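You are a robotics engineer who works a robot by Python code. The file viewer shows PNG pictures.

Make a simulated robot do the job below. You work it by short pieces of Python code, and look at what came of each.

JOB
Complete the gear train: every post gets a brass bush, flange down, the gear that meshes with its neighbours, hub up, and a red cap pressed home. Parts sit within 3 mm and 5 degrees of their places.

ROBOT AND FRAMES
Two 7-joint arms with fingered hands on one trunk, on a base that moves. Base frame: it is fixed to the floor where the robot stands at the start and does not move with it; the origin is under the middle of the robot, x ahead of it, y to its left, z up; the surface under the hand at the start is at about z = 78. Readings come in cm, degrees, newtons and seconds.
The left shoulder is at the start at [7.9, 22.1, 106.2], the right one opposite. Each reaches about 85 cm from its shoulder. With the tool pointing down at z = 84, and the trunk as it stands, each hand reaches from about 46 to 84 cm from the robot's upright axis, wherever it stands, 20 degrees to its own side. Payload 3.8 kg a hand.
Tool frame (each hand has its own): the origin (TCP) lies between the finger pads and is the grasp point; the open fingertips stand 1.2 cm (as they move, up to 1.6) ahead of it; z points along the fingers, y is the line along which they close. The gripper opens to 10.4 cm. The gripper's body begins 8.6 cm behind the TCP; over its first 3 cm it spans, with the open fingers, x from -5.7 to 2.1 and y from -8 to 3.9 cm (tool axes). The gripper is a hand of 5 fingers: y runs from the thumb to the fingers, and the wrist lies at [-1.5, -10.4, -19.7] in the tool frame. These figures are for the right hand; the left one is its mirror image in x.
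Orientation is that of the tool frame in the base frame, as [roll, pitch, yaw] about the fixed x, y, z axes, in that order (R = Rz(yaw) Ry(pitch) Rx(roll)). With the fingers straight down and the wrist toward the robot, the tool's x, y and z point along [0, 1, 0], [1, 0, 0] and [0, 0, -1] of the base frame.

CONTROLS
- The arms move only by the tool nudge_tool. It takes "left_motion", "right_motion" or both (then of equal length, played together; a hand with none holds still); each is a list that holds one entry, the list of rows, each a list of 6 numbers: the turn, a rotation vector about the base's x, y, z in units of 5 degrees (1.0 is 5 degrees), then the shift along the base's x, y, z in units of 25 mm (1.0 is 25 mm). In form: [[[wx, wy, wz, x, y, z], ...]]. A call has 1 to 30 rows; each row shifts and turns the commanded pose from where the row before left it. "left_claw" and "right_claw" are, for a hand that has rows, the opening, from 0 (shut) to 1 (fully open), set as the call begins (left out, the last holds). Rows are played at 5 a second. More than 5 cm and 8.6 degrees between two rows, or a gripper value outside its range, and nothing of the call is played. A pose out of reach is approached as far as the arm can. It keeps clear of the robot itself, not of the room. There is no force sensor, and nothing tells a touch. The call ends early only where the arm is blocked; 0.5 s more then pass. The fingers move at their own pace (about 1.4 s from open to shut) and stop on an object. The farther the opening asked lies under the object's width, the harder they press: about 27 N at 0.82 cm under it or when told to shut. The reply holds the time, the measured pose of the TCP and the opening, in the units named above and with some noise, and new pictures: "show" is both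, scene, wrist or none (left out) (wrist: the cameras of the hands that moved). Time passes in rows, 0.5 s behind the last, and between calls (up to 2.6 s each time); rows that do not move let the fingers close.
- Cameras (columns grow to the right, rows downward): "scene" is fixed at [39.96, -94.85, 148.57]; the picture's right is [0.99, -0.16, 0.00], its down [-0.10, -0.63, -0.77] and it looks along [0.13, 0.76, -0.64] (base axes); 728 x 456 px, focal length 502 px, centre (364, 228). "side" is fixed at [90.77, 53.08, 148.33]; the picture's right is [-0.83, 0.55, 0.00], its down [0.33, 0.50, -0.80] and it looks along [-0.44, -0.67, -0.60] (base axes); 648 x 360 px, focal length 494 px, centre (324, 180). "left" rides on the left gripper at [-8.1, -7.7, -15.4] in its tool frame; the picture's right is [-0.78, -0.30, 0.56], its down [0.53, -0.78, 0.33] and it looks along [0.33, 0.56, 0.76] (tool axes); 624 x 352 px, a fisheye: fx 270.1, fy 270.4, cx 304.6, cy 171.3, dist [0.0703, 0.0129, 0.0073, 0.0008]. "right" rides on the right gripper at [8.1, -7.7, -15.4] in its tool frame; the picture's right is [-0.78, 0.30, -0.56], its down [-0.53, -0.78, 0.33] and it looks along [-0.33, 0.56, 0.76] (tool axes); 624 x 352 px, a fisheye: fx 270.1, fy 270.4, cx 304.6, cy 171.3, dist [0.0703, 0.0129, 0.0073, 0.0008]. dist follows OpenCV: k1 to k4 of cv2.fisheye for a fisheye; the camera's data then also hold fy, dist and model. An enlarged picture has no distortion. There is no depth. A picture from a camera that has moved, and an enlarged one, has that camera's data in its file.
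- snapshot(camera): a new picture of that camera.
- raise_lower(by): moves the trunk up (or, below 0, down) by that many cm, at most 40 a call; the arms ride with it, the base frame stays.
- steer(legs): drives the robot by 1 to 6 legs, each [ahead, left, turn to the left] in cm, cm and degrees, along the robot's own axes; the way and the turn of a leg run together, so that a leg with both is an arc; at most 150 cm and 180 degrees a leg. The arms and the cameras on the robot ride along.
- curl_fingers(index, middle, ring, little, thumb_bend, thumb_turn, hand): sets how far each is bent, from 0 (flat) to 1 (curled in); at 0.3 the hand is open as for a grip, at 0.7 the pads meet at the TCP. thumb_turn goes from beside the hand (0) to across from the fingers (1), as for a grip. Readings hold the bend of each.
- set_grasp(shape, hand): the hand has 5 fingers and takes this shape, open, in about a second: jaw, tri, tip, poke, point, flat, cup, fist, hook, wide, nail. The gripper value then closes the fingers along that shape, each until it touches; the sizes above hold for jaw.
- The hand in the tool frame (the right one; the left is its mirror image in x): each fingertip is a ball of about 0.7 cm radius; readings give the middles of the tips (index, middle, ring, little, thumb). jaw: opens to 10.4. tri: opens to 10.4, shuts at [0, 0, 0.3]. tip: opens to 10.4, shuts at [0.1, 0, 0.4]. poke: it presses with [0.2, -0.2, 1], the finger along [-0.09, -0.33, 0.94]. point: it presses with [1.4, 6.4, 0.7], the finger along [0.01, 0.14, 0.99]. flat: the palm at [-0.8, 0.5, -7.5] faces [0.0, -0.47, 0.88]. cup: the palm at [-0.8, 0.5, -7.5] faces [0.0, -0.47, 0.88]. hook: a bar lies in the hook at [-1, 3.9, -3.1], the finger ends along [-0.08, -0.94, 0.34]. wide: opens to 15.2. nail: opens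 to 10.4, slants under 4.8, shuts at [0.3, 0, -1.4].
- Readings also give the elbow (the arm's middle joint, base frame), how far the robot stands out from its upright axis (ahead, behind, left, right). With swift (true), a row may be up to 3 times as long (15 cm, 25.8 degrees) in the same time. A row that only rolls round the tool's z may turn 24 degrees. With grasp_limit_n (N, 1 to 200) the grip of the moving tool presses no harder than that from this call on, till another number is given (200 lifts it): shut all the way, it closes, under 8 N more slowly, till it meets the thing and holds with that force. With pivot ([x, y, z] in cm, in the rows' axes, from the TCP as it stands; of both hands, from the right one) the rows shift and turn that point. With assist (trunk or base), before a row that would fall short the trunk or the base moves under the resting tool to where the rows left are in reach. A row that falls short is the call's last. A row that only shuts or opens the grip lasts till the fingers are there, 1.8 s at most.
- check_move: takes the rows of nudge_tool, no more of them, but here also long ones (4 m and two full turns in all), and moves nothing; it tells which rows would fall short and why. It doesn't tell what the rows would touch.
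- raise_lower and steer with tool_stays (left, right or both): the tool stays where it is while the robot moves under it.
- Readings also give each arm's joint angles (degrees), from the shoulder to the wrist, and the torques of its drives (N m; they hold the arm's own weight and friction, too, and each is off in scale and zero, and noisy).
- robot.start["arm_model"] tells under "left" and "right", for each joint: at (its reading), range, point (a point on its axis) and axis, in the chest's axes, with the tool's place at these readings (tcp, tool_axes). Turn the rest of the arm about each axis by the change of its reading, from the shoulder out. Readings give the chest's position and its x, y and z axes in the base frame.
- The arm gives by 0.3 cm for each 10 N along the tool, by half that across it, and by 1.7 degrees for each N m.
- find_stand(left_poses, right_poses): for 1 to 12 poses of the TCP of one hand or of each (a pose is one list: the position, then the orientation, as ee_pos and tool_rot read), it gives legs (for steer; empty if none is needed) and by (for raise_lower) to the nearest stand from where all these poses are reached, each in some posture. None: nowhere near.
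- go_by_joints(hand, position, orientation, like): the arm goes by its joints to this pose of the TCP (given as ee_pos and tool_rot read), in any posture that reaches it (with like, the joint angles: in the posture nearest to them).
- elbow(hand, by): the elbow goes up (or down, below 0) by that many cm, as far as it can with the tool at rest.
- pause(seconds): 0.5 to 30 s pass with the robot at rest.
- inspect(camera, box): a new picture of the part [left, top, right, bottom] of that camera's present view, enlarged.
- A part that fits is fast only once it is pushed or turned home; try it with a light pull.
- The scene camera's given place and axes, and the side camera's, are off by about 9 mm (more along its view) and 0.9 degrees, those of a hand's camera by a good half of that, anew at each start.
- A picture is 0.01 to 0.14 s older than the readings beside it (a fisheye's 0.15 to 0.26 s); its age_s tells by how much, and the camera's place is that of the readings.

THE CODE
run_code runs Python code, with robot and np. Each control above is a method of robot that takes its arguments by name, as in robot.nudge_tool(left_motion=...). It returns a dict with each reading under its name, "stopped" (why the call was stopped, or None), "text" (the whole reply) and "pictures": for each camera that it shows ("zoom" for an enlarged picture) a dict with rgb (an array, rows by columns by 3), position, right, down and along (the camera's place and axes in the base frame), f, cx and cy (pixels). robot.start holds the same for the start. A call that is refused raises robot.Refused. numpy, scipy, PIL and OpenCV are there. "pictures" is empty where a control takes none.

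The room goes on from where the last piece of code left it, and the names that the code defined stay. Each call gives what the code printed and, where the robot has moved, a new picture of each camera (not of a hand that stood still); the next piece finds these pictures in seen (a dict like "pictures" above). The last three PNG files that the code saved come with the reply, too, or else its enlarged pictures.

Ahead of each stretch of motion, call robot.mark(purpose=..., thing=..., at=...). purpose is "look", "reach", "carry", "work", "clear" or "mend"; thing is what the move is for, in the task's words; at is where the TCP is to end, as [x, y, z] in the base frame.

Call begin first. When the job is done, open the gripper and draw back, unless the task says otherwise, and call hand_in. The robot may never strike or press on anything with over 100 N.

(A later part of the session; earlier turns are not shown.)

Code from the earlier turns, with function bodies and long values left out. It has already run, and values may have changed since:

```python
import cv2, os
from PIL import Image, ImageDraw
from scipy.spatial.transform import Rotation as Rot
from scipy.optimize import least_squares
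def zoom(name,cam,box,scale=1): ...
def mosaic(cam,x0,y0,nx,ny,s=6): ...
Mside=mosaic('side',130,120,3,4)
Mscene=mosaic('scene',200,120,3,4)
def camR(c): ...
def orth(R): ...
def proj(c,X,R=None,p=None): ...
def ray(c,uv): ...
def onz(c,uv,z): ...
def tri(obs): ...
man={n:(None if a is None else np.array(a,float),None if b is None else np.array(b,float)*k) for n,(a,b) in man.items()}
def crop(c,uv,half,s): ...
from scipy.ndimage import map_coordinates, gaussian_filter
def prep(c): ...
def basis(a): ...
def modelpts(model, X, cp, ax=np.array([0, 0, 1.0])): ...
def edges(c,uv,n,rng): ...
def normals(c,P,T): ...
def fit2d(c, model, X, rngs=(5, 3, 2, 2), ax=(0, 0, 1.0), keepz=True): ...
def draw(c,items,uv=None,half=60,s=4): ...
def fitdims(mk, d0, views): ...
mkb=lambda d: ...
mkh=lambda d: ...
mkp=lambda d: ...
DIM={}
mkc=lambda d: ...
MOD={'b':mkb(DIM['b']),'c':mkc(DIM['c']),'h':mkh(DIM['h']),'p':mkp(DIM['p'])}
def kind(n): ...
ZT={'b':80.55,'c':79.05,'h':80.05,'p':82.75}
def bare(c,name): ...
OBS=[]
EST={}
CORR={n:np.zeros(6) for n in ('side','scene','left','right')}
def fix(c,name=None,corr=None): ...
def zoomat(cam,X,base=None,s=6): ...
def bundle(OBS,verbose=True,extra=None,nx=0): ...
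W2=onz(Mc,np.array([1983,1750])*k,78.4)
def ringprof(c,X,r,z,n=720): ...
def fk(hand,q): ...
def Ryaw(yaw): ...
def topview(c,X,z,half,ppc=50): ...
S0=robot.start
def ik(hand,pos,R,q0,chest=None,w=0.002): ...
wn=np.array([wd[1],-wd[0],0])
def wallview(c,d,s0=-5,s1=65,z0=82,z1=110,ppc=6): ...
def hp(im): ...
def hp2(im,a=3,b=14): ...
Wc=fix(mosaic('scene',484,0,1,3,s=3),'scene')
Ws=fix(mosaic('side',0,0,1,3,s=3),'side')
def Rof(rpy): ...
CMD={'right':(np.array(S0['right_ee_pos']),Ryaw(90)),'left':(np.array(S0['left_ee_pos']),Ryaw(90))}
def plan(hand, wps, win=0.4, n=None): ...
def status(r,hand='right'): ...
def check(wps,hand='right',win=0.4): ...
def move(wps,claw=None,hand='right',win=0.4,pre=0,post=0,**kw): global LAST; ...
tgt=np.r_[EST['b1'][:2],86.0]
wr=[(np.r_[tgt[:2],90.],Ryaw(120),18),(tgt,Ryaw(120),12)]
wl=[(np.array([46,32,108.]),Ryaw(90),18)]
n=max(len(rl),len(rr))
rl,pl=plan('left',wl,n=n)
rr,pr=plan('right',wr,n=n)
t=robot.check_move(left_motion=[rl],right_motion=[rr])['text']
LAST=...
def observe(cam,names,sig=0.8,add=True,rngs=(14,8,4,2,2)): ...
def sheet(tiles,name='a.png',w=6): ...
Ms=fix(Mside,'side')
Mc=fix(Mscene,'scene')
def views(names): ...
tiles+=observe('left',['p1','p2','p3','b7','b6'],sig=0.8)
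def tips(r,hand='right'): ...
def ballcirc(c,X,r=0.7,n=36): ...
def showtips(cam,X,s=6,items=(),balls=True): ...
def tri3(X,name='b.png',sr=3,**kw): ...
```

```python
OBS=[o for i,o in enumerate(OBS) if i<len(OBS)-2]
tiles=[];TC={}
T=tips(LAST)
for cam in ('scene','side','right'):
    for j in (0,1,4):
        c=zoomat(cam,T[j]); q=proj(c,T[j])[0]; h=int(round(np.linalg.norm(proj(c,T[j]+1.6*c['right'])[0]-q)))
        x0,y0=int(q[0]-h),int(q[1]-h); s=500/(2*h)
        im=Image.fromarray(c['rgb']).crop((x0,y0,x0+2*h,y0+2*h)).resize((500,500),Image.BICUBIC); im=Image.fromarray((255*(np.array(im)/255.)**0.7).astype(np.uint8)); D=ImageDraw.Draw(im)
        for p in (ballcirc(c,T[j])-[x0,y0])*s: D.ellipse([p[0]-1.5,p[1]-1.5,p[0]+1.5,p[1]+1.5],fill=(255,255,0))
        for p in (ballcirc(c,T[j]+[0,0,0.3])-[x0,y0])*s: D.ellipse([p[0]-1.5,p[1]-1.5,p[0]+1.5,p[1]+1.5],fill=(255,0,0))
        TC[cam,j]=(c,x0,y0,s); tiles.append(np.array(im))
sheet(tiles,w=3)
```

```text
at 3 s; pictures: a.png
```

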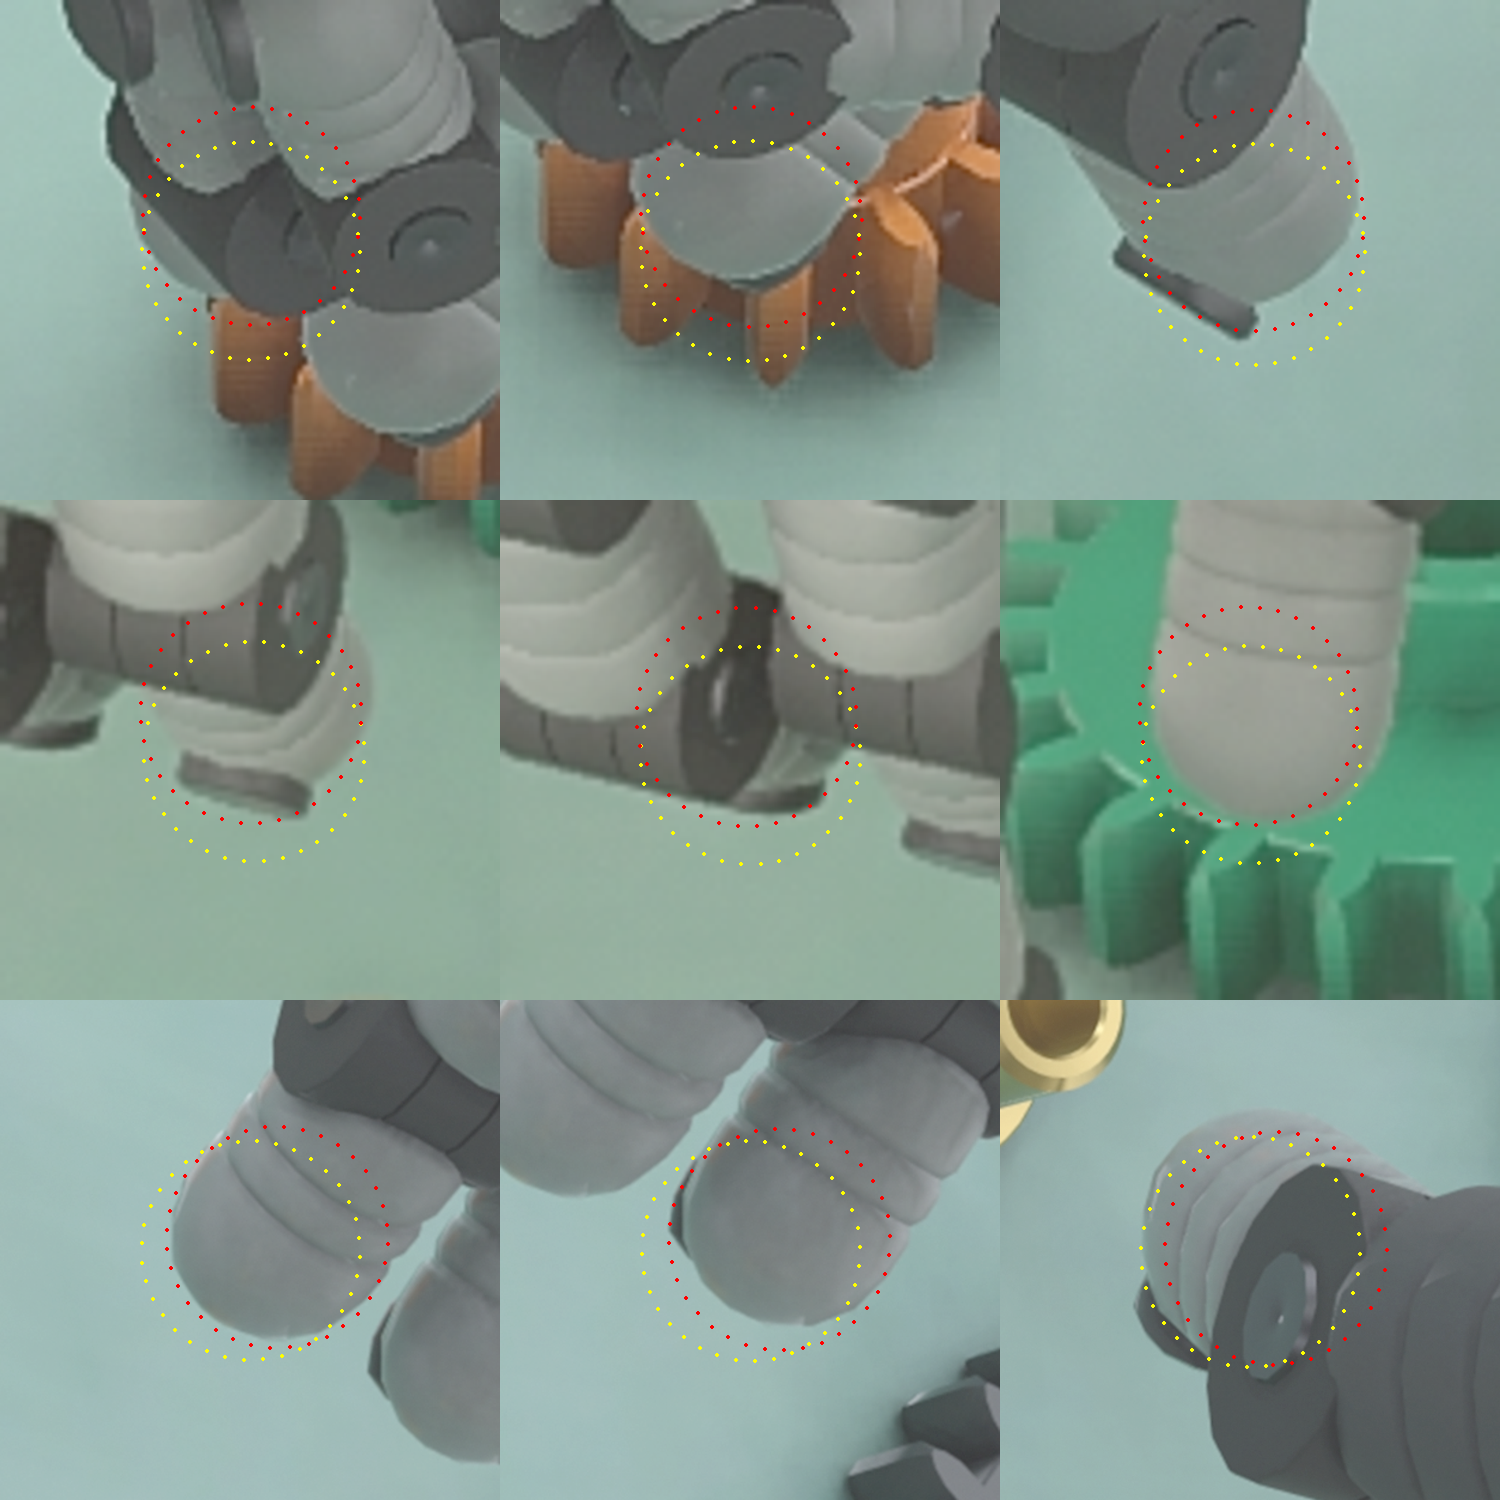

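```python
TIPOBS=[]
for (cam,j),uv in {('scene',1):(240,190),('scene',4):(255,205),('side',4):(268,210),('side',0):(258,205),('right',0):(280,230),('right',1):(291,217),('right',4):(258,228)}.items():
    c,x0,y0,s=TC[cam,j]; TIPOBS.append((T[j].copy(),c['nom'],np.array(uv)/s+[x0,y0],15/s))
def vkey(c): return (c['name'],)+tuple(np.round(c['position'],2)) if c['name'] in('left','right') else None
def bundle2(verbose=True):
    names=sorted({o[0] for o in OBS}); cn=list(CORR); kds=['b','c','h','p']
    vk=sorted({vkey(o[1]) for o in OBS}-{None}); nv=len(vk); o0=28+2*len(names)
    sc=np.r_[[0.01]*3,[1]*3]
    ALL=OBS+TIPOBS
    Rs=np.array([orth(camR(o[1])) for o in ALL]); Ps=np.array([o[1]['position'] for o in ALL],float)
    ci=np.array([cn.index(o[1]['name']) for o in ALL]); vi=np.array([vk.index(vkey(o[1])) if (i<len(OBS) and vkey(o[1])) else nv for i,o in enumerate(ALL)])
    ni=np.array([names.index(o[0]) for o in OBS]); ki=np.array([kds.index(kind(n)) for n in names])
    K=np.array([[o[1]['f'],o[1]['cx'],o[1]['cy']] for o in ALL]); U=np.array([o[2] for o in ALL]); Sg=np.array([o[3] for o in ALL]); TX=np.array([o[0] for o in TIPOBS])
    pri=np.array([np.r_[[np.radians(0.55)]*3,0.5,0.5,0.8]*(1 if c in('side','scene') else 0.55) for c in cn])
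    def res(p):
        C=p[:24].reshape(4,6)*sc; P=np.c_[p[28:o0].reshape(-1,2),p[24:28][ki]]; Vw=np.vstack([p[o0:].reshape(-1,6)*sc,np.zeros(6)])
        X=np.vstack([P[ni],TX]); W=C[ci]+Vw[vi]
        Y=Rot.from_rotvec(W[:,:3]).apply(np.einsum('nij,nj->ni',Rs,X-Ps)-W[:,3:])
        r=(K[:,:1]*Y[:,:2]/Y[:,2:]+K[:,1:]-U)/Sg[:,None]
        return np.r_[r.ravel(),(C/pri).ravel(),(Vw[:-1]/np.r_[[np.radians(0.07)]*3,[0.04]*3]).ravel()]
    p0=np.r_[np.concatenate([CORR[c]/sc for c in cn]),[ZT[k_] for k_ in kds],np.concatenate([EST[n][:2] for n in names]),np.zeros(6*nv)]
    f=least_squares(res,p0,loss='soft_l1',f_scale=2); p=f.x; sd=np.sqrt(np.diag(np.linalg.pinv(f.jac.T@f.jac)))
    for i,c in enumerate(cn): CORR[c]=p[6*i:6*i+6]*sc
    ZT.update(dict(zip(kds,p[24:28])))
    for i,n in enumerate(names):
        new=np.r_[p[28+2*i:30+2*i],ZT[kind(n)]]
        if verbose>1 or n in('b1','p1','p7','c3'): print(n,new.round(2),(new-EST[n]).round(2),sd[28+2*i:30+2*i].round(2))
        EST[n]=new
    for c in cn: print(c,np.degrees(CORR[c][:3]).round(2),CORR[c][3:].round(2))
    print({a:round(b,2) for a,b in ZT.items()},sd[24].round(2))
    r=f.fun[:2*len(ALL)].reshape(-1,2); print('rms',np.sqrt((r**2).mean()).round(2),[(o[0],o[1]['name'],x.round(1).tolist()) for o,x in zip(OBS,r) if np.abs(x).max()>2.5],'tips',r[len(OBS):].round(1).tolist())
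    for v,x in zip(vk,p[o0:].reshape(-1,6)*sc): print(v[0],np.array(v[1:]),np.degrees(x[:3]).round(2),x[3:].round(2))
bundle2()
```

```text
b1 [ 49.94 -30.37  80.67] [ 0.03 -0.08 -0.43] [0.04 0.05]
c3 [ 70.48 -57.12  79.31] [ 0.14 -0.16 -0.44] [0.08 0.08]
p1 [50.49  7.89 82.75] [-0.03  0.07 -0.42] [0.08 0.09]
p7 [ 38.85 -21.24  82.75] [-0.03 -0.06 -0.42] [0.05 0.05]
side [-0.18  0.32 -0.05] [ 0.42 -0.21 -0.82]
scene [-0.23  0.35  0.51] [-0.23  0.75 -1.18]
left [ 0.   -0.07  0.3 ] [ 0.35 -0.13  0.33]
right [ 0.15  0.09 -0.01] [-0.42 -0.14  0.11]
{'b': np.float64(80.67), 'c': np.float64(79.31), 'h': np.float64(80.2), 'p': np.float64(82.75)} 0.06
rms 0.6 [('b1', 'right', [-0.9, 3.7])] tips [[0.3, 0.5], [-0.4, -0.4], [-0.8, -0.2], [0.0, -0.1], [-0.7, -0.4], [-1.3, 0.6], [0.7, 0.4]]
left [ 38.23  23.56 123.46] [-0.05  0.01  0.08] [-0.01 -0.03 -0.  ]
left [ 50.66  -1.38 125.58] [ 0.05 -0.01 -0.06] [0.02 0.03 0.01]
right [ 31.76 -36.56 119.14] [ 0.01 -0.02 -0.  ] [ 0.03 -0.01 -0.01]
right [ 38.97 -27.08 101.35] [-0.01  0.01  0.  ] [-0.01 -0.    0.01]
at 3 s; pictures: none, as the robot has not moved
```

```python
TAB=78.06; PLATE=79.29
def bias(): return np.array(LAST['right_ee_pos'])-CMD['right'][0]
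def toolR(): return Rof(LAST['right_tool_rot'])
def tcp(): return np.array(LAST['right_ee_pos'])
R=Ryaw(120); g=np.r_[EST['b1'][:2],TAB+1.65+0.33]-R@[0.05,0,0]
robot.mark(purpose='reach',thing='brass bush',at=g.tolist())
b=bias()
move([(g-b,R,8)])
move([],claw=0,pre=1,grasp_limit_n=12)
print(LAST['right_bend'])
cs=tri3(tcp()+[0,0,-0.5],items=[(MOD['b'],EST['b1'])])
```

```text
t 5.0 stopped None pos [50.21, -30.42, 80.06] [-180.0, -0.1, 120.0] err [ 0.1   0.02 -0.16] [0.1 0.1 0. ] gap 3.55
  tips [[0.95, 2.55, 0.35], [-0.79, 2.52, 0.43], [-2.5, -0.67, -5.59], [-3.64, -0.82, -6.17], [0.0, -2.46, 0.23]] q [17.4, 65.7, -2.4, 117.0, 71.3, -64.8, -4.2] chest [4.2, 0.03, 107.08]
t 6.7 stopped None pos [50.22, -30.42, 80.02] [-180.0, 0.0, 120.0] err [ 0.11  0.02 -0.2 ] [-0.  0.  0.] gap 0.77
  tips [[0.88, 0.83, 0.36], [-0.87, 0.72, 0.32], [-2.55, -0.68, -5.7], [-3.7, -0.82, -6.32], [0.03, -1.25, 0.25]] q [17.4, 65.7, -2.5, 117.0, 71.2, -64.7, -4.2] chest [4.2, 0.03, 107.08]
[0.68, 0.7, 0.96, 0.97, 0.66, 1.0]
at 7 s; pictures: scene, right, side, b.png
```

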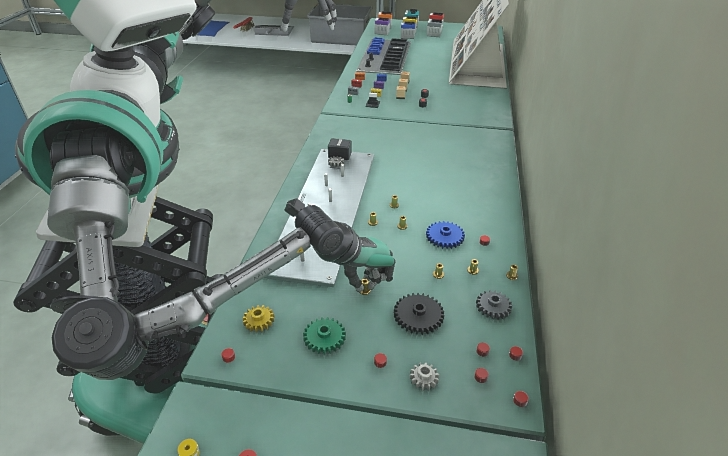

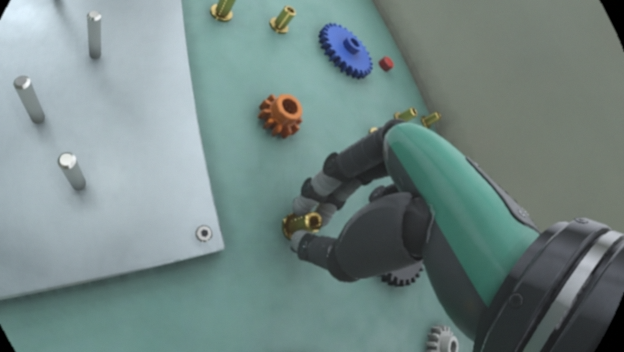

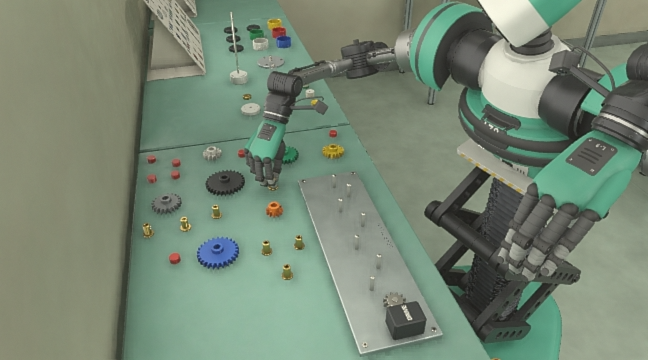

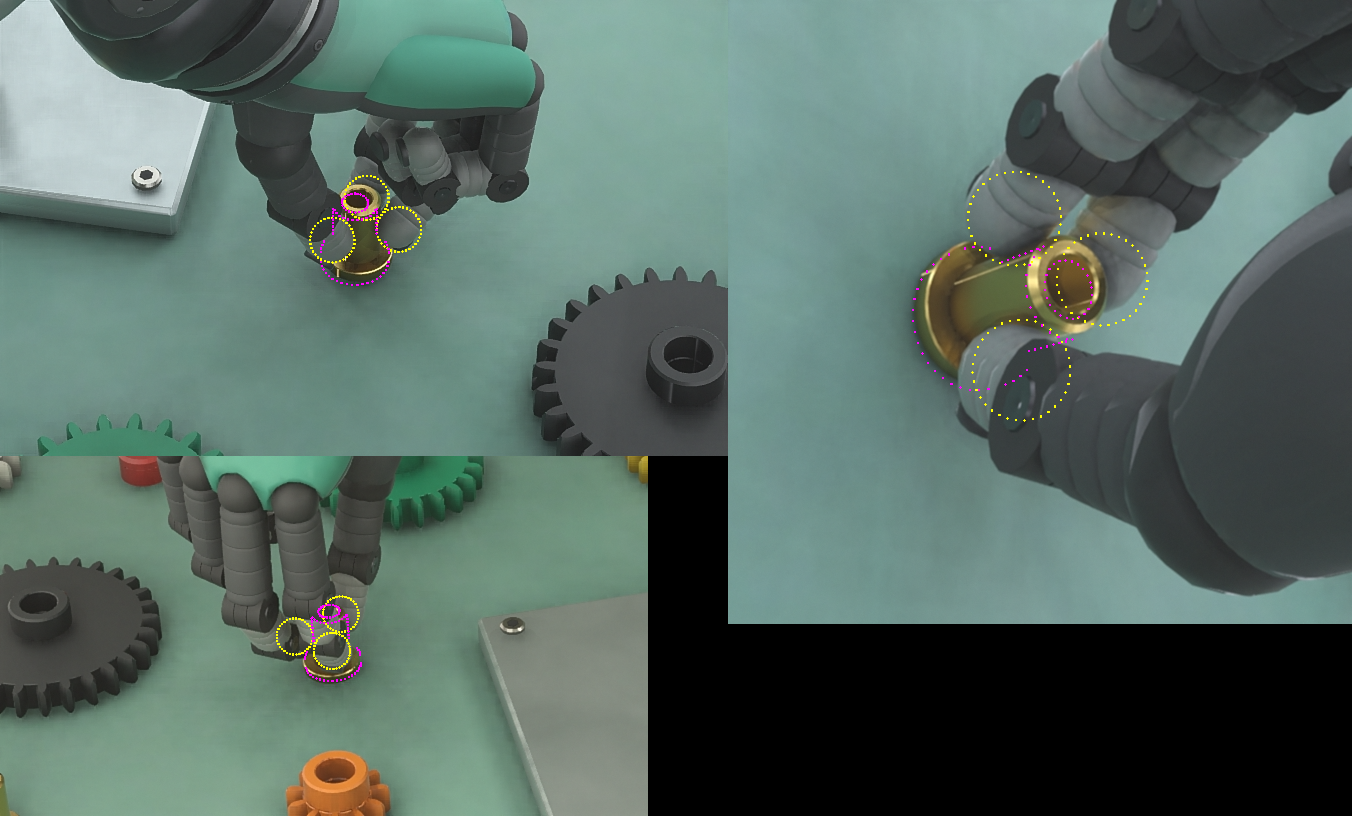

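```python
HB=2.615
MH={'b':[('c',0.425,-0.02,-180,174,40),('c',0.687,-0.10,-80,80,20),('c',0.64,-0.05,110,250,14),('l',0.687,-0.3,-2.0,10),('c',1.083,-HB+0.02,-85,85,30),('c',1.083,-HB+0.32,90,120,5),('c',1.083,-HB+0.32,-120,-90,5),('c',0.687,-HB+0.33,-60,60,8)],
    'h':[('c',0.728,0,-180,174,50),('c',1.17,-0.03,100,260,24),('l',1.185,-0.2,-0.8,4),('c',1.185,-0.963,-70,70,16)],
    'c':[('c',1.0,-0.09,110,250,24),('l',1.041,-0.25,-1.1,8),('c',1.041,-1.248,-85,85,30),('c',1.041,-0.13,-70,70,16),('c',0.9,0,-180,170,30)]}
def sat(c,uv):
    g=prep(c); I=np.stack([map_coordinates(ch,[uv[:,1]-.5,uv[:,0]-.5],order=1,mode='nearest') for ch in g],-1)
    return I
def objmask(kd,I):
    if kd=='b': return (I[:,0]+I[:,1])/2-I[:,2]>0.16*I.max(1)+3
    if kd=='c': return I[:,0]>1.35*I[:,1]
    return np.ones(len(I),bool)
def fit3d(cs,kd,X,ax=(0,0,1.),rngs=(0.22,0.15,0.1,0.06,0.04,0.03),model=None,sz=0.2,st=0.2,verbose=True):
    model=model or MH[kd]; X=np.array(X,float); X0=X.copy(); ax=np.array(ax,float); t=ax[:2]/ax[2]; sh=np.zeros((len(cs),2))
    ppc=[np.linalg.norm(proj(c,X+0.5*c['right'])[0]-proj(c,X)[0])*2 for c in cs]
    for rg in rngs:
        data=[]
        for i,c in enumerate(cs):
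            P,T=modelpts(model,X,c['position'],np.r_[t,1]); uv,n=normals(c,P,T); uv=uv+sh[i]*ppc[i]
            e,b,ok=edges(c,uv,n,max(2,round(rg*ppc[i]))); q=uv+e[:,None]*n; d=max(1.5,0.03*ppc[i])
            ok&=objmask(kd,sat(c,q+d*n))|objmask(kd,sat(c,q-d*n))
            # points hidden behind a fingertip are left out
            for tp in tips(LAST)[[0,1,4]]:
                v=P-c['position']; L=np.linalg.norm(v,axis=1); v/=L[:,None]; s_=v@(tp-c['position']); dd=np.linalg.norm(tp-c['position']-v*s_[:,None],axis=1)
                ok&=~((dd<0.72)&(s_<L))
            data.append((q,n,ok))
        def res(p):
            out=[]
            for i,(c,(q,n,ok)) in enumerate(zip(cs,data)):
                P,T=modelpts(model,p[:3],c['position'],np.r_[p[3:5],1]); r=((proj(c,P)+p[5+2*i:7+2*i]*ppc[i]-q)*n).sum(1)[ok]/(0.45+0.004*ppc[i])
                s_=max(1.,rg*ppc[i]/6); out.append(np.sign(r)*s_*np.sqrt(np.log1p((r/s_)**2))*0.6)
            out.append(p[5:]/np.repeat([0.02 if c['name']=='right' else 0.04 for c in cs],2)); out.append([(p[2]-X0[2])/sz]); out.append(p[3:5]/st)
            return np.concatenate(out)
        f=least_squares(res,np.r_[X,t,sh.ravel()],x_scale=0.05); X=f.x[:3]; t=f.x[3:5]; sh=f.x[5:].reshape(-1,2)
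    sd=np.sqrt(np.diag(np.linalg.pinv(f.jac.T@f.jac))); ax=np.r_[t,1]/np.linalg.norm(np.r_[t,1])
    if verbose: print('fit',X.round(2),'tilt deg',np.degrees(t).round(1),'sd',sd[:3].round(2),np.degrees(sd[3:5]).round(1),'n',[int(d[2].sum()) for d in data],'shifts',sh.round(2).tolist())
    return X,ax,sh,data
def look3(X,names=('right','scene','side')):
    cs=[]
    for cam in names:
        c=zoomat(cam,X,s=4.2 if cam=='right' else 6)
        if c is not None: cs.append(c)
    return cs
def showfit(cs,model,X,ax,sh=None,data=None,name='a.png',half=2.3,cen=None,extra=(),size=480):
    tiles=[]
    for i,c in enumerate(cs):
        ppc=np.linalg.norm(proj(c,X+0.5*c['right'])[0]-proj(c,X)[0])*2; q=proj(c,X-1.3*np.array(ax) if cen is None else cen)[0]; h=int(half*ppc)
        x0,y0=int(q[0]-h),int(q[1]-h); s=size/(2*h)
        im=Image.fromarray(c['rgb']).crop((x0,y0,x0+2*h,y0+2*h)).resize((size,size),Image.BICUBIC); D=ImageDraw.Draw(im)
        P,T=modelpts(model,X,c['position'],ax); uv=proj(c,P)+(sh[i]*ppc if sh is not None else 0)
        for j,p in enumerate((uv-[x0,y0])*s):
            if data is None or data[i][2][j]: D.ellipse([p[0]-1,p[1]-1,p[0]+1,p[1]+1],fill=(255,0,255))
        for m,Y in extra:
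            for p in (proj(c,modelpts(m,Y,c['position'])[0])-[x0,y0])*s: D.ellipse([p[0]-1,p[1]-1,p[0]+1,p[1]+1],fill=(0,80,255))
        tiles.append(np.array(im))
    if name: Image.fromarray(np.hstack(tiles)).save(name)
    return np.hstack(tiles)
HELD={}
def held(kd,X,ax=(0,0,1.),names=('right','scene','side'),extra=(),cen=None,half=2.3,**kw):
    cs=look3(X-[0,0,1.3 if kd=='b' else 0.7],names); X,ax,sh,data=fit3d(cs,kd,X,ax,**kw); showfit(cs,MH[kd],X,ax,sh,data,extra=extra,cen=cen,half=half)
    HELD.update(kd=kd,p=toolR().T@(X-tcp()),a=toolR().T@ax,cs=cs); print('in tool',HELD['p'].round(2),HELD['a'].round(3))
    return X,ax
X,ax=held('b',EST['b1']+[0.1,0,0.05])
```

```text
fit [ 49.96 -30.31  80.82] tilt deg [-5.7  1.6] sd [0.02 0.02 0.03] [0.2 0.2] n [88, 94, 46] shifts [[-0.01, -0.0], [0.08, 0.02], [0.03, -0.06]]
in tool [ 0.23 -0.16 -0.8 ] [ 0.073 -0.072 -0.995]
at 7 s; pictures: a.png
```

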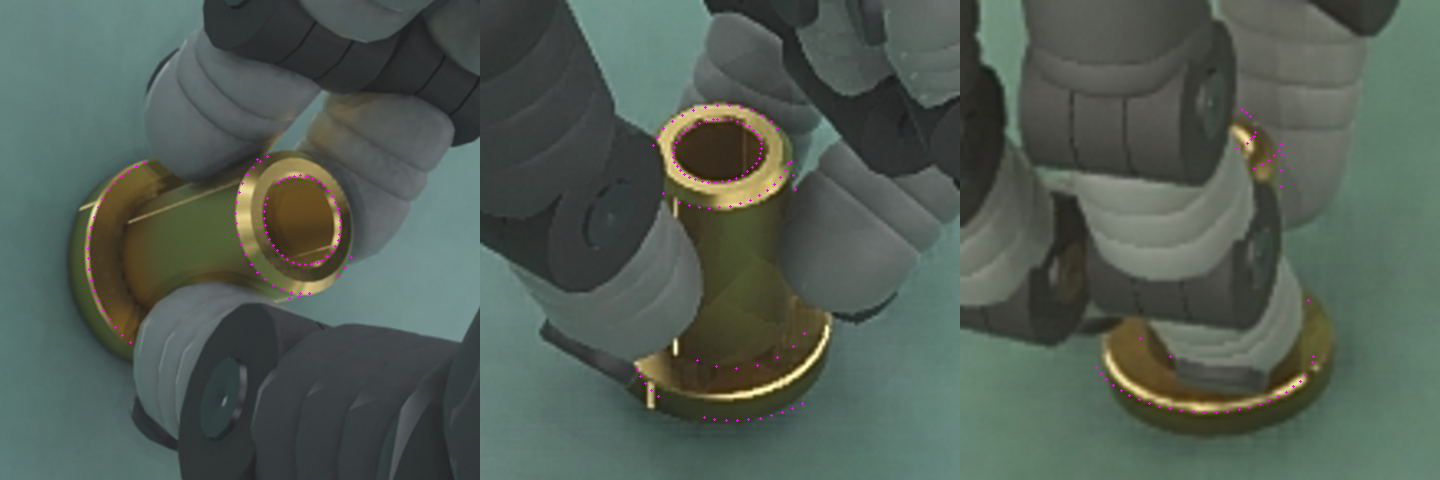

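```python
MH['b']=[('c',0.425,-0.02,-180,174,40,0),('c',0.687,-0.10,-70,70,16,0),('c',0.66,-0.075,100,260,18,1),('l',0.687,-0.25,-2.0,12,0,1),('c',1.075,-HB+0.03,-85,85,36,1),('c',1.075,-HB+0.32,92,135,8,1),('c',1.075,-HB+0.32,-135,-92,8,1)]
MH['c']=[('c',1.02,-0.11,100,260,28,1),('l',1.041,-0.25,-1.1,8,0,1),('c',1.041,-1.248,-85,85,36,1),('c',1.041,-0.13,-60,60,14,0),('c',0.9,0,-180,170,30,0)]
def silflags(model): return np.concatenate([np.full(m[5] if m[0]=='c' else 2*m[4],len(m)>6 and m[6]==1) for m in model])
def feat(c,kd):
    if 'F'+kd not in c:
        R_,G_,B_=prep(c); mx=np.maximum(np.maximum(R_,G_),B_)+12
        F={'b':((R_+G_)/2-B_)/mx/0.3,'c':(R_-G_)/mx/0.4}[kd].clip(-0.1,1)
        c['F'+kd]=F
    return c['F'+kd]
def siledges(c,kd,uv,n,rng):
    F=feat(c,kd); s=np.arange(-rng-1.5,rng+1.51,0.5); pts=uv[:,None,:]+s[None,:,None]*n[:,None,:]
    I=map_coordinates(F,[pts[...,1]-0.5,pts[...,0]-0.5],order=1,mode='nearest'); G=I[:,:-4]-I[:,4:]; s=s[2:-2]
    i=np.clip((G*np.exp(-0.5*(s/(rng*1.2))**2)).argmax(1),1,len(s)-2); r=np.arange(len(i)); a,b,d=G[r,i-1],G[r,i],G[r,i+1]
    den=a-2*b+d; off=np.where(den<-1e-6,0.5*(a-d)/np.minimum(den,-1e-6),0).clip(-1,1)
    return s[i]+off*0.5,b,(b>0.13)&(i>1)&(i<len(s)-2)
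def fit3d(cs,kd,X,ax=(0,0,1.),rngs=(0.25,0.18,0.12,0.08,0.05,0.04,0.03),model=None,sz=0.15,st=0.2,verbose=True):
    model=model or MH[kd]; X=np.array(X,float); X0=X.copy(); ax=np.array(ax,float); t=ax[:2]/ax[2]; sh=np.zeros((len(cs),2)); SF=silflags(model)
    ppc=[np.linalg.norm(proj(c,X+0.5*c['right'])[0]-proj(c,X)[0])*2 for c in cs]
    for rg in rngs:
        data=[]
        for i,c in enumerate(cs):
            a_=np.r_[t,1]/np.linalg.norm(np.r_[t,1])
            P,T=modelpts(model,X,c['position'],a_); uv,n=normals(c,P,T)
            rad=(P-X)-np.outer((P-X)@a_,a_); n*=np.sign(((proj(c,P+0.02*rad)-uv)*n).sum(1))[:,None]
            uv=uv+sh[i]*ppc[i]; R_=max(2,round(rg*ppc[i]))
            e,b,ok=edges(c,uv,n,R_); d=max(1.5,0.03*ppc[i]); q=uv+e[:,None]*n
            ok&=objmask(kd,sat(c,q+d*n))&objmask(kd,sat(c,q-d*n))
            if SF.any():
                e2,b2,ok2=siledges(c,kd,uv,n,R_); e=np.where(SF,e2,e); ok=np.where(SF,ok2,ok)
                if rg>0.15: ok&=SF
            q=uv+e[:,None]*n
            for tp in tips(LAST)[[0,1,4]]:
                v=P-c['position']; L=np.linalg.norm(v,axis=1); v/=L[:,None]; s_=v@(tp-c['position']); dd=np.linalg.norm(tp-c['position']-v*s_[:,None],axis=1)
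                ok&=~((dd<0.75)&(s_<L))
            data.append((q,n,ok))
        def res(p):
            out=[]
            for i,(c,(q,n,ok)) in enumerate(zip(cs,data)):
                P,T=modelpts(model,p[:3],c['position'],np.r_[p[3:5],1]); r=((proj(c,P)+p[5+2*i:7+2*i]*ppc[i]-q)*n).sum(1)[ok]/(0.45+0.004*ppc[i])
                s_=max(1.,rg*ppc[i]/5); out.append(np.sign(r)*s_*np.sqrt(np.log1p((r/s_)**2))*0.6)
            out.append(p[5:]/np.repeat([0.02 if c['name']=='right' else 0.04 for c in cs],2)); out.append([(p[2]-X0[2])/sz]); out.append(p[3:5]/st)
            return np.concatenate(out)
        f=least_squares(res,np.r_[X,t,sh.ravel()],x_scale=0.05); X=f.x[:3]; t=f.x[3:5]; sh=f.x[5:].reshape(-1,2)
    sd=np.sqrt(np.diag(np.linalg.pinv(f.jac.T@f.jac))); ax=np.r_[t,1]/np.linalg.norm(np.r_[t,1])
    if verbose: print('fit',X.round(2),'tilt deg',np.degrees(t).round(1),'sd',sd[:3].round(2),np.degrees(sd[3:5]).round(1),'n',[int(d[2].sum()) for d in data],'shifts',sh.round(2).tolist())
    return X,ax,sh,data
X,ax=held('b',EST['b1']+[0.1,0,0.05])
```

```text
fit [ 50.02 -30.3   80.71] tilt deg [0.8 0.1] sd [0.02 0.02 0.03] [0.2 0.2] n [103, 100, 70] shifts [[-0.01, 0.01], [0.05, -0.03], [-0.02, 0.07]]
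in tool [ 0.21 -0.11 -0.69] [-0.006  0.013 -1.   ]
at 7 s; pictures: a.png
```

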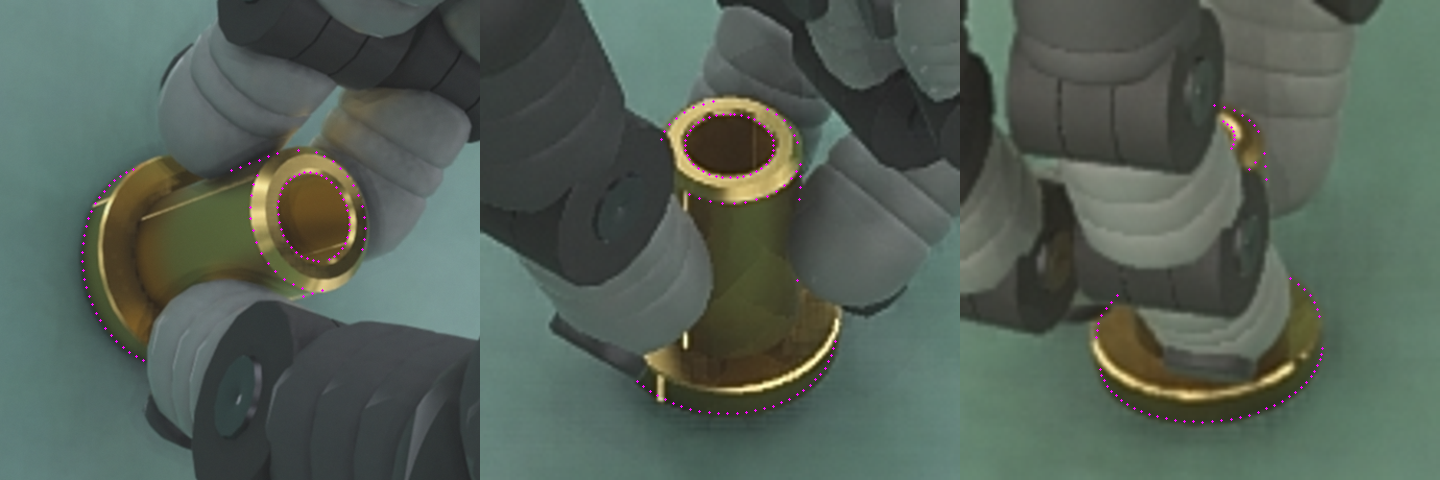

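```python
HH={'b':HB,'h':2.15,'c':1.248}
ZB=np.array([0,0,-0.17])
def placepose(post,yaw,zbot,level=True):
    R=Ryaw(yaw)
    if level:
        a=R@HELD['a']; v=np.cross(a,[0,0,1.]); R=Rot.from_rotvec(v).as_matrix()@R
    bot=HELD['p']-HH[HELD['kd']]*HELD['a']
    return np.r_[EST[post][:2],zbot]-R@bot,R
def carry(post,yaw,zbot,zup=87.,thing='brass bush',level=False,v=20):
    p,R=placepose(post,yaw,zbot,level); p0,R0=CMD['right']
    robot.mark(purpose='carry',thing=thing,at=p.tolist())
    d=(p-p0)*[1,1,0]; u=d/np.linalg.norm(d)
    return move([(np.r_[p0[:2],zup-1.5],R0,14),(np.r_[p0[:2],zup]+2*u,R0,v),(np.r_[p[:2],max(zup,p[2]+1)],R,v),(p-ZB,R,7)])
def heldnow(post=None,**kw):
    X=tcp()+toolR()@HELD['p']; ax=toolR()@HELD['a']
    X,ax=held(HELD['kd'],X,ax,extra=[(MOD['p'],EST[post])] if post else (),cen=X-[0,0,2.],half=2.8,**kw)
    bot=X-HH[HELD['kd']]*ax
    if post: print('bottom - post',(bot-EST[post]).round(2))
    return X,ax,bot
carry('p7',150,ZT['p']+0.6)
X,ax,bot=heldnow('p7')
sheet(observe('right',['p7','p6','p5','p4'],sig=1.2),'b.png',4)
```

```text
t 9.0 stopped None pos [39.02, -21.04, 85.19] [179.9, 0.1, 150.1] err [-0.09  0.19 -0.26] [ 0.  -0.1  0.1] gap 0.54
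  tips [[0.88, 0.83, 0.36], [-0.83, 0.58, 0.46], [-2.44, -0.45, -6.53], [-3.79, -0.49, -7.14], [0.09, -1.2, 0.29]] q [7.8, 65.7, 11.0, 136.7, 87.6, -74.8, -19.2] chest [4.2, 0.03, 107.08]
fit [ 39.02 -20.91  85.92] tilt deg [3.8 1.7] sd [0.02 0.02 0.03] [0.2 0.2] n [93, 76, 36] shifts [[0.04, -0.01], [-0.1, 0.11], [0.05, 0.06]]
in tool [ 0.07  0.11 -0.73] [-0.045  0.061 -0.997]
bottom - post [-0.01  0.25  0.57]
right p7 [0.   0.06 0.  ] 0.55 0.62
right p6 [0.13 0.07 0.  ] 0.27 0.96
right p5 [0.13 0.06 0.  ] 0.33 0.95
right p4 [0.15 0.05 0.  ] 0.16 1.0
at 9 s; pictures: scene, right, side, a.png, b.png
```

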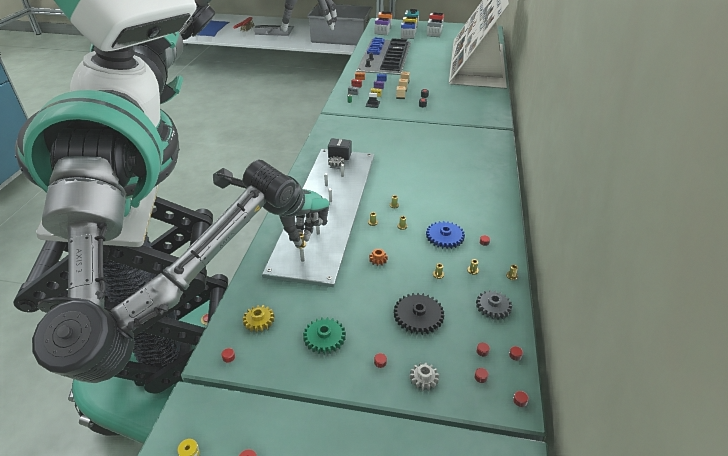

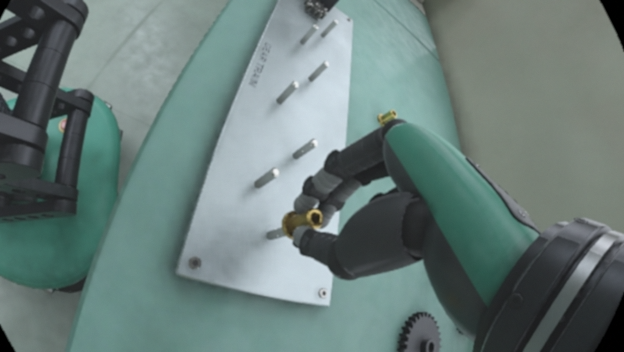

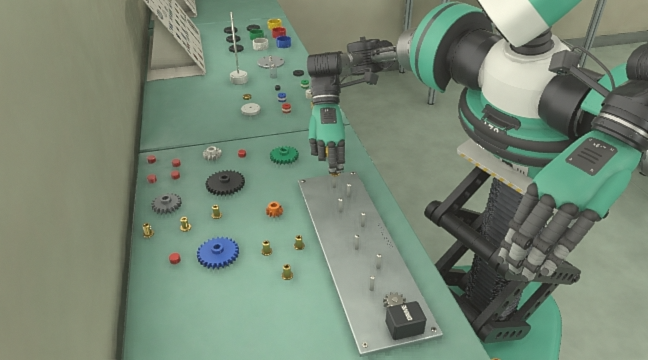

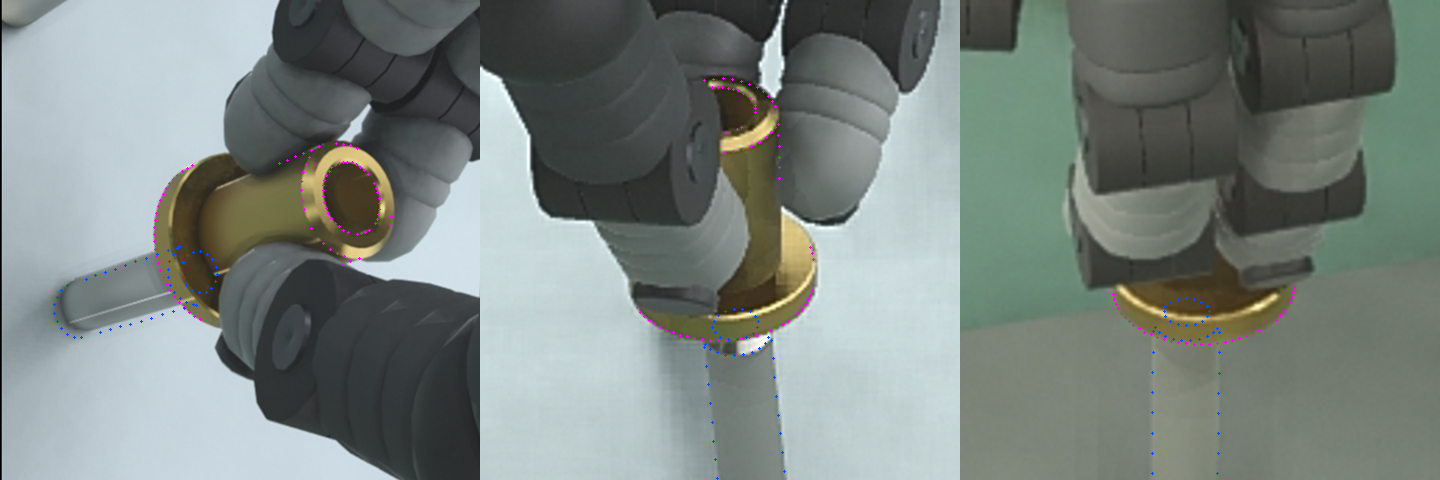

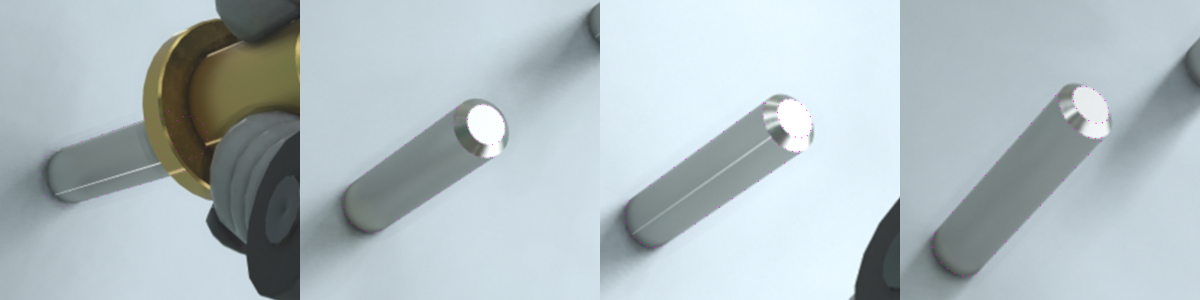

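```python
del OBS[-4]
bundle2()
def register(names,cam='right',show=False):
    base=robot.snapshot(camera=cam)['pictures'][cam]; D=[]
    for n in names:
        c=zoomat(cam,EST[n]-[0,0,1],base)
        if c is None: continue
        X,u,e,ok=fit2d(c,MOD[kind(n)],EST[n],(20,10,4,2,2))
        if ok>0.8 and e<0.6: D.append(X-EST[n])
        if show: print(n,(X-EST[n]).round(2),round(e,2),round(ok,2))
    d=np.median(D,0) if D else np.zeros(3); print('hand view offset',d.round(2),len(D)); return d
def held(kd,X,ax=(0,0,1.),names=('right','scene','side'),extra=(),cen=None,half=2.3,off=np.zeros(3),**kw):
    cs=look3(X-[0,0,1.3 if kd=='b' else 0.7],names)
    for c in cs:
        if c['name']=='right': c['position']=c['position']-off
    X,ax,sh,data=fit3d(cs,kd,X-off,ax,**kw); showfit(cs,MH[kd],X,ax,sh,data,extra=extra,cen=cen,half=half)
    HELD.update(kd=kd,p=toolR().T@(X+off-tcp()),a=toolR().T@ax,cs=cs,X=X,ax=ax); print('in tool',HELD['p'].round(2),HELD['a'].round(3))
    return X,ax
off=register(['p6','p5'],show=True)
X,ax,bot=heldnow('p7',off=off)
```

```text
b1 [ 49.94 -30.33  80.69] [0.   0.03 0.02] [0.04 0.05]
c3 [ 70.42 -57.12  79.33] [-0.05  0.01  0.02] [0.08 0.08]
p1 [50.55  7.91 82.76] [0.07 0.02 0.02] [0.08 0.08]
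p7 [ 38.87 -21.19  82.76] [0.02 0.05 0.02] [0.04 0.05]
side [-0.18  0.24 -0.11] [ 0.27 -0.19 -0.83]
scene [-0.23  0.28  0.45] [-0.35  0.72 -1.13]
left [-0.06 -0.09  0.24] [ 0.32 -0.16  0.37]
right [ 0.2   0.07 -0.07] [-0.46 -0.18  0.08]
{'b': np.float64(80.69), 'c': np.float64(79.33), 'h': np.float64(80.22), 'p': np.float64(82.76)} 0.06
rms 0.6 [('b1', 'right', [-1.0, 3.7])] tips [[0.3, 0.8], [-0.3, -0.0], [-1.0, -0.2], [-0.0, -0.2], [-0.3, -0.3], [-0.9, 0.7], [1.1, 0.4]]
left [ 38.23  23.56 123.46] [-0.06  0.02  0.09] [-0.02 -0.04  0.  ]
left [ 50.66  -1.38 125.58] [ 0.05 -0.03 -0.07] [0.02 0.04 0.  ]
right [ 28.18 -23.75 100.62] [-0.01  0.04  0.02] [-0.03  0.02 -0.03]
right [ 31.76 -36.56 119.14] [ 0.01 -0.03 -0.01] [ 0.02 -0.01 -0.01]
right [ 38.97 -27.08 101.35] [-0.01 -0.01 -0.01] [ 0.01 -0.02  0.04]
p6 [0.06 0.03 0.  ] 0.27 0.98
p5 [0.06 0.02 0.  ] 0.29 0.95
hand view offset [0.06 0.03 0.  ] 2
fit [ 38.97 -20.91  85.9 ] tilt deg [3.9 1.7] sd [0.02 0.02 0.03] [0.2 0.2] n [96, 75, 36] shifts [[0.02, -0.0], [-0.04, 0.05], [0.02, 0.08]]
in tool [ 0.07  0.14 -0.71] [-0.046  0.061 -0.997]
bottom - post [-0.08  0.2   0.53]
at 9 s; pictures: a.png
```

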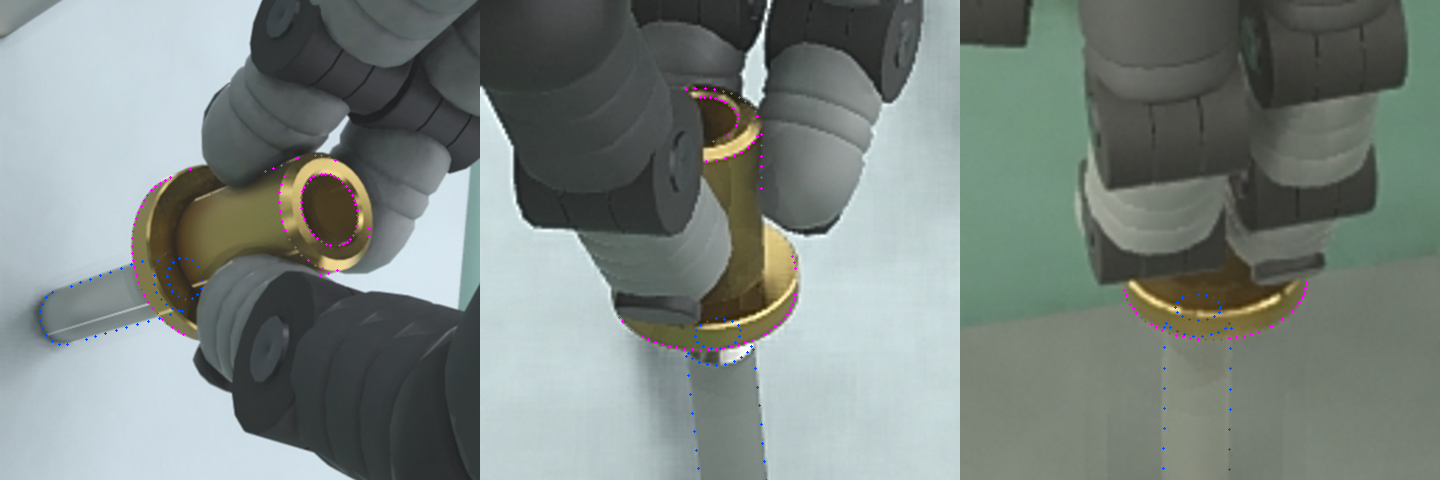

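```python
def corrpose(post,zbot,dyaw=0.,level=True,dxy=(0,0)):
    # commanded pose that puts the measured part upright on the post's axis
    p0,R0=CMD['right']; X,ax=HELD['X'],HELD['ax']; bot=X-HH[HELD['kd']]*ax
    dR=Rot.from_rotvec([0,0,np.radians(dyaw)]).as_matrix()@(Rot.from_rotvec(np.cross(ax,[0,0,1.])).as_matrix() if level else np.eye(3))
    v=bot-tcp(); return p0+(np.r_[EST[post][:2]+dxy,zbot]-bot)+v-dR@v, dR@R0
print(robot.snapshot(camera='right').keys())
p,R=corrpose('p7',ZT['p']+0.1)
robot.mark(purpose='carry',thing='brass bush',at=(p-[0,0,3.5]).tolist())
move([(p+[0,0,0.25],R,3,15),(p,R,2)])
off=register(['p6','p5']); X,ax,bot=heldnow('p7',off=off)
```

```text
dict_keys(['stopped', 'text', 'taken', 'pictures'])
t 10.3 stopped None pos [39.02, -21.57, 84.78] [176.6, 2.6, 149.9] err [-0.04 -0.08 -0.24] [-0.  -0.1 -0. ] gap 0.54
  tips [[0.88, 0.83, 0.36], [-0.83, 0.58, 0.46], [-2.44, -0.45, -6.53], [-3.79, -0.49, -7.14], [0.09, -1.2, 0.29]] q [0.6, 60.8, 17.7, 138.6, 85.2, -74.0, -23.2] chest [4.19, 0.03, 107.08]
hand view offset [-0.02 -0.06  0.  ] 2
fit [ 38.84 -21.22  85.51] tilt deg [-0.   0.2] sd [0.02 0.02 0.03] [0.2 0.2] n [97, 74, 36] shifts [[-0.01, -0.01], [0.01, 0.01], [-0.03, 0.03]]
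in tool [ 0.28  0.2  -0.74] [-0.043  0.062 -0.997]
bottom - post [-0.03 -0.04  0.13]
at 10 s; pictures: scene, right, side, a.png
```

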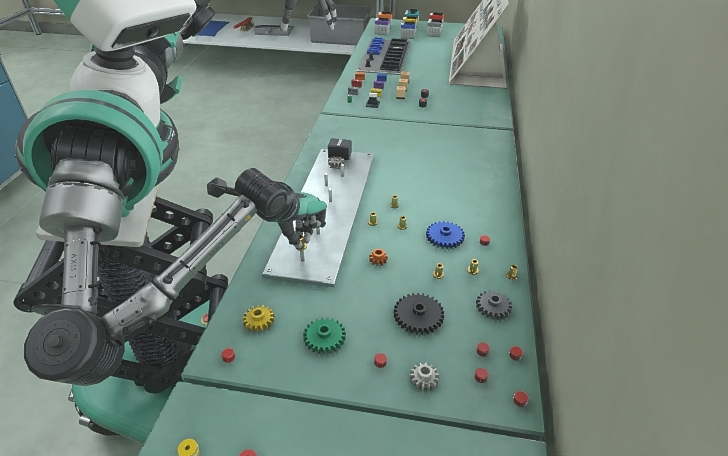

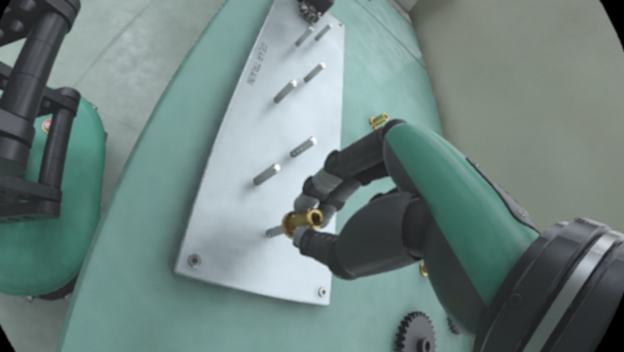

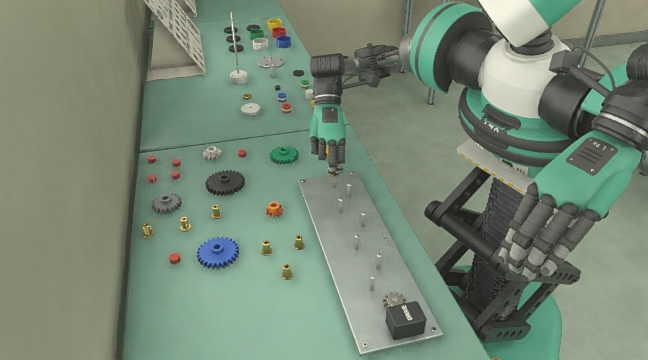

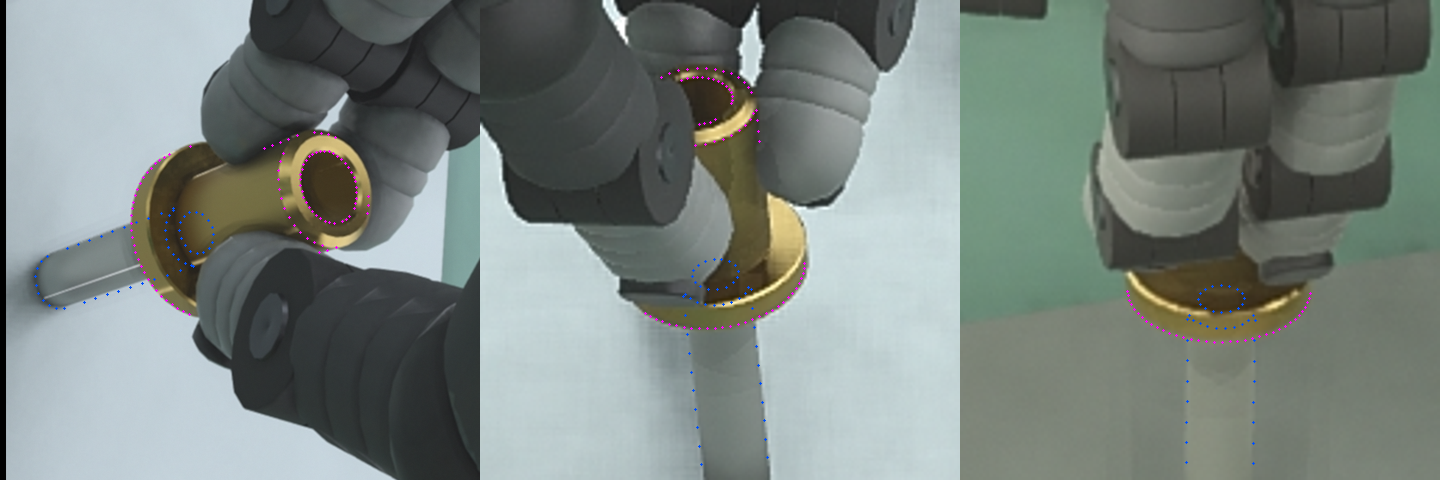

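```python
B0=np.array([-0.04,0.04,-0.21])
def camdev():
    c=robot.snapshot(camera='right')['pictures']['right']; p,R=CMD['right']
    return np.array(c['position'])-(p+B0+R@[8.1,-7.7,-15.4])
print('camdev',camdev().round(2))
for v in sorted({vkey(o[1]) for o in OBS}-{None}): print(v)
def tcp(): return CMD['right'][0]+B0
def toolR(): return CMD['right'][1]
def tips(r,hand='right'): return tcp()+np.array(r[hand+'_fingertips'])@toolR().T
HELD['p']=toolR().T@(HELD['X']-tcp()); HELD['a']=toolR().T@HELD['ax']; print(HELD['p'])
PLATE=ZT['p']-3.463; TAB=ZT['b']-HB
p,R=corrpose('p7',PLATE+0.03,level=False)
move([(np.r_[p[:2],CMD['right'][0][2]-0.6],R,2.5),(p,R,5)])
print('camdev',camdev().round(2))
off=register(['p6','p5']); X,ax,bot=heldnow('p7',off=off); print('over plate',bot[2]-PLATE)
```

```text
camdev [-0.06  0.03 -0.01]
('left', np.float64(38.23), np.float64(23.56), np.float64(123.46))
('left', np.float64(50.66), np.float64(-1.38), np.float64(125.58))
('right', np.float64(28.18), np.float64(-23.75), np.float64(100.62))
('right', np.float64(31.76), np.float64(-36.56), np.float64(119.14))
('right', np.float64(38.97), np.float64(-27.08), np.float64(101.35))
[ 0.23757042  0.147301   -0.70258408]
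t 12.0 stopped None pos [39.12, -21.5, 81.4] [176.7, 2.6, 149.9] err [ 0.03 -0.05 -0.06] [-0.1 -0.  -0. ] gap 0.54
  tips [[0.85, 1.01, 0.39], [-0.83, 0.58, 0.46], [-2.44, -0.45, -6.53], [-3.79, -0.49, -7.14], [0.05, -1.24, 0.27]] q [-3.1, 58.6, 14.7, 137.3, 80.7, -70.7, -26.6] chest [4.16, 0.05, 107.08]
camdev [0.12 0.11 0.05]
hand view offset [-0.03 -0.03  0.  ] 2
fit [ 39.13 -21.07  82.  ] tilt deg [5.2 2.1] sd [0.02 0.02 0.03] [0.3 0.2] n [60, 42, 35] shifts [[0.01, -0.02], [-0.04, 0.08], [0.0, -0.01]]
in tool [ 0.07  0.34 -0.74] [-0.104  0.135 -0.985]
bottom - post [ 0.03  0.03 -3.37]
over plate 0.09629044910440143
at 12 s; pictures: scene, right, side, a.png
```

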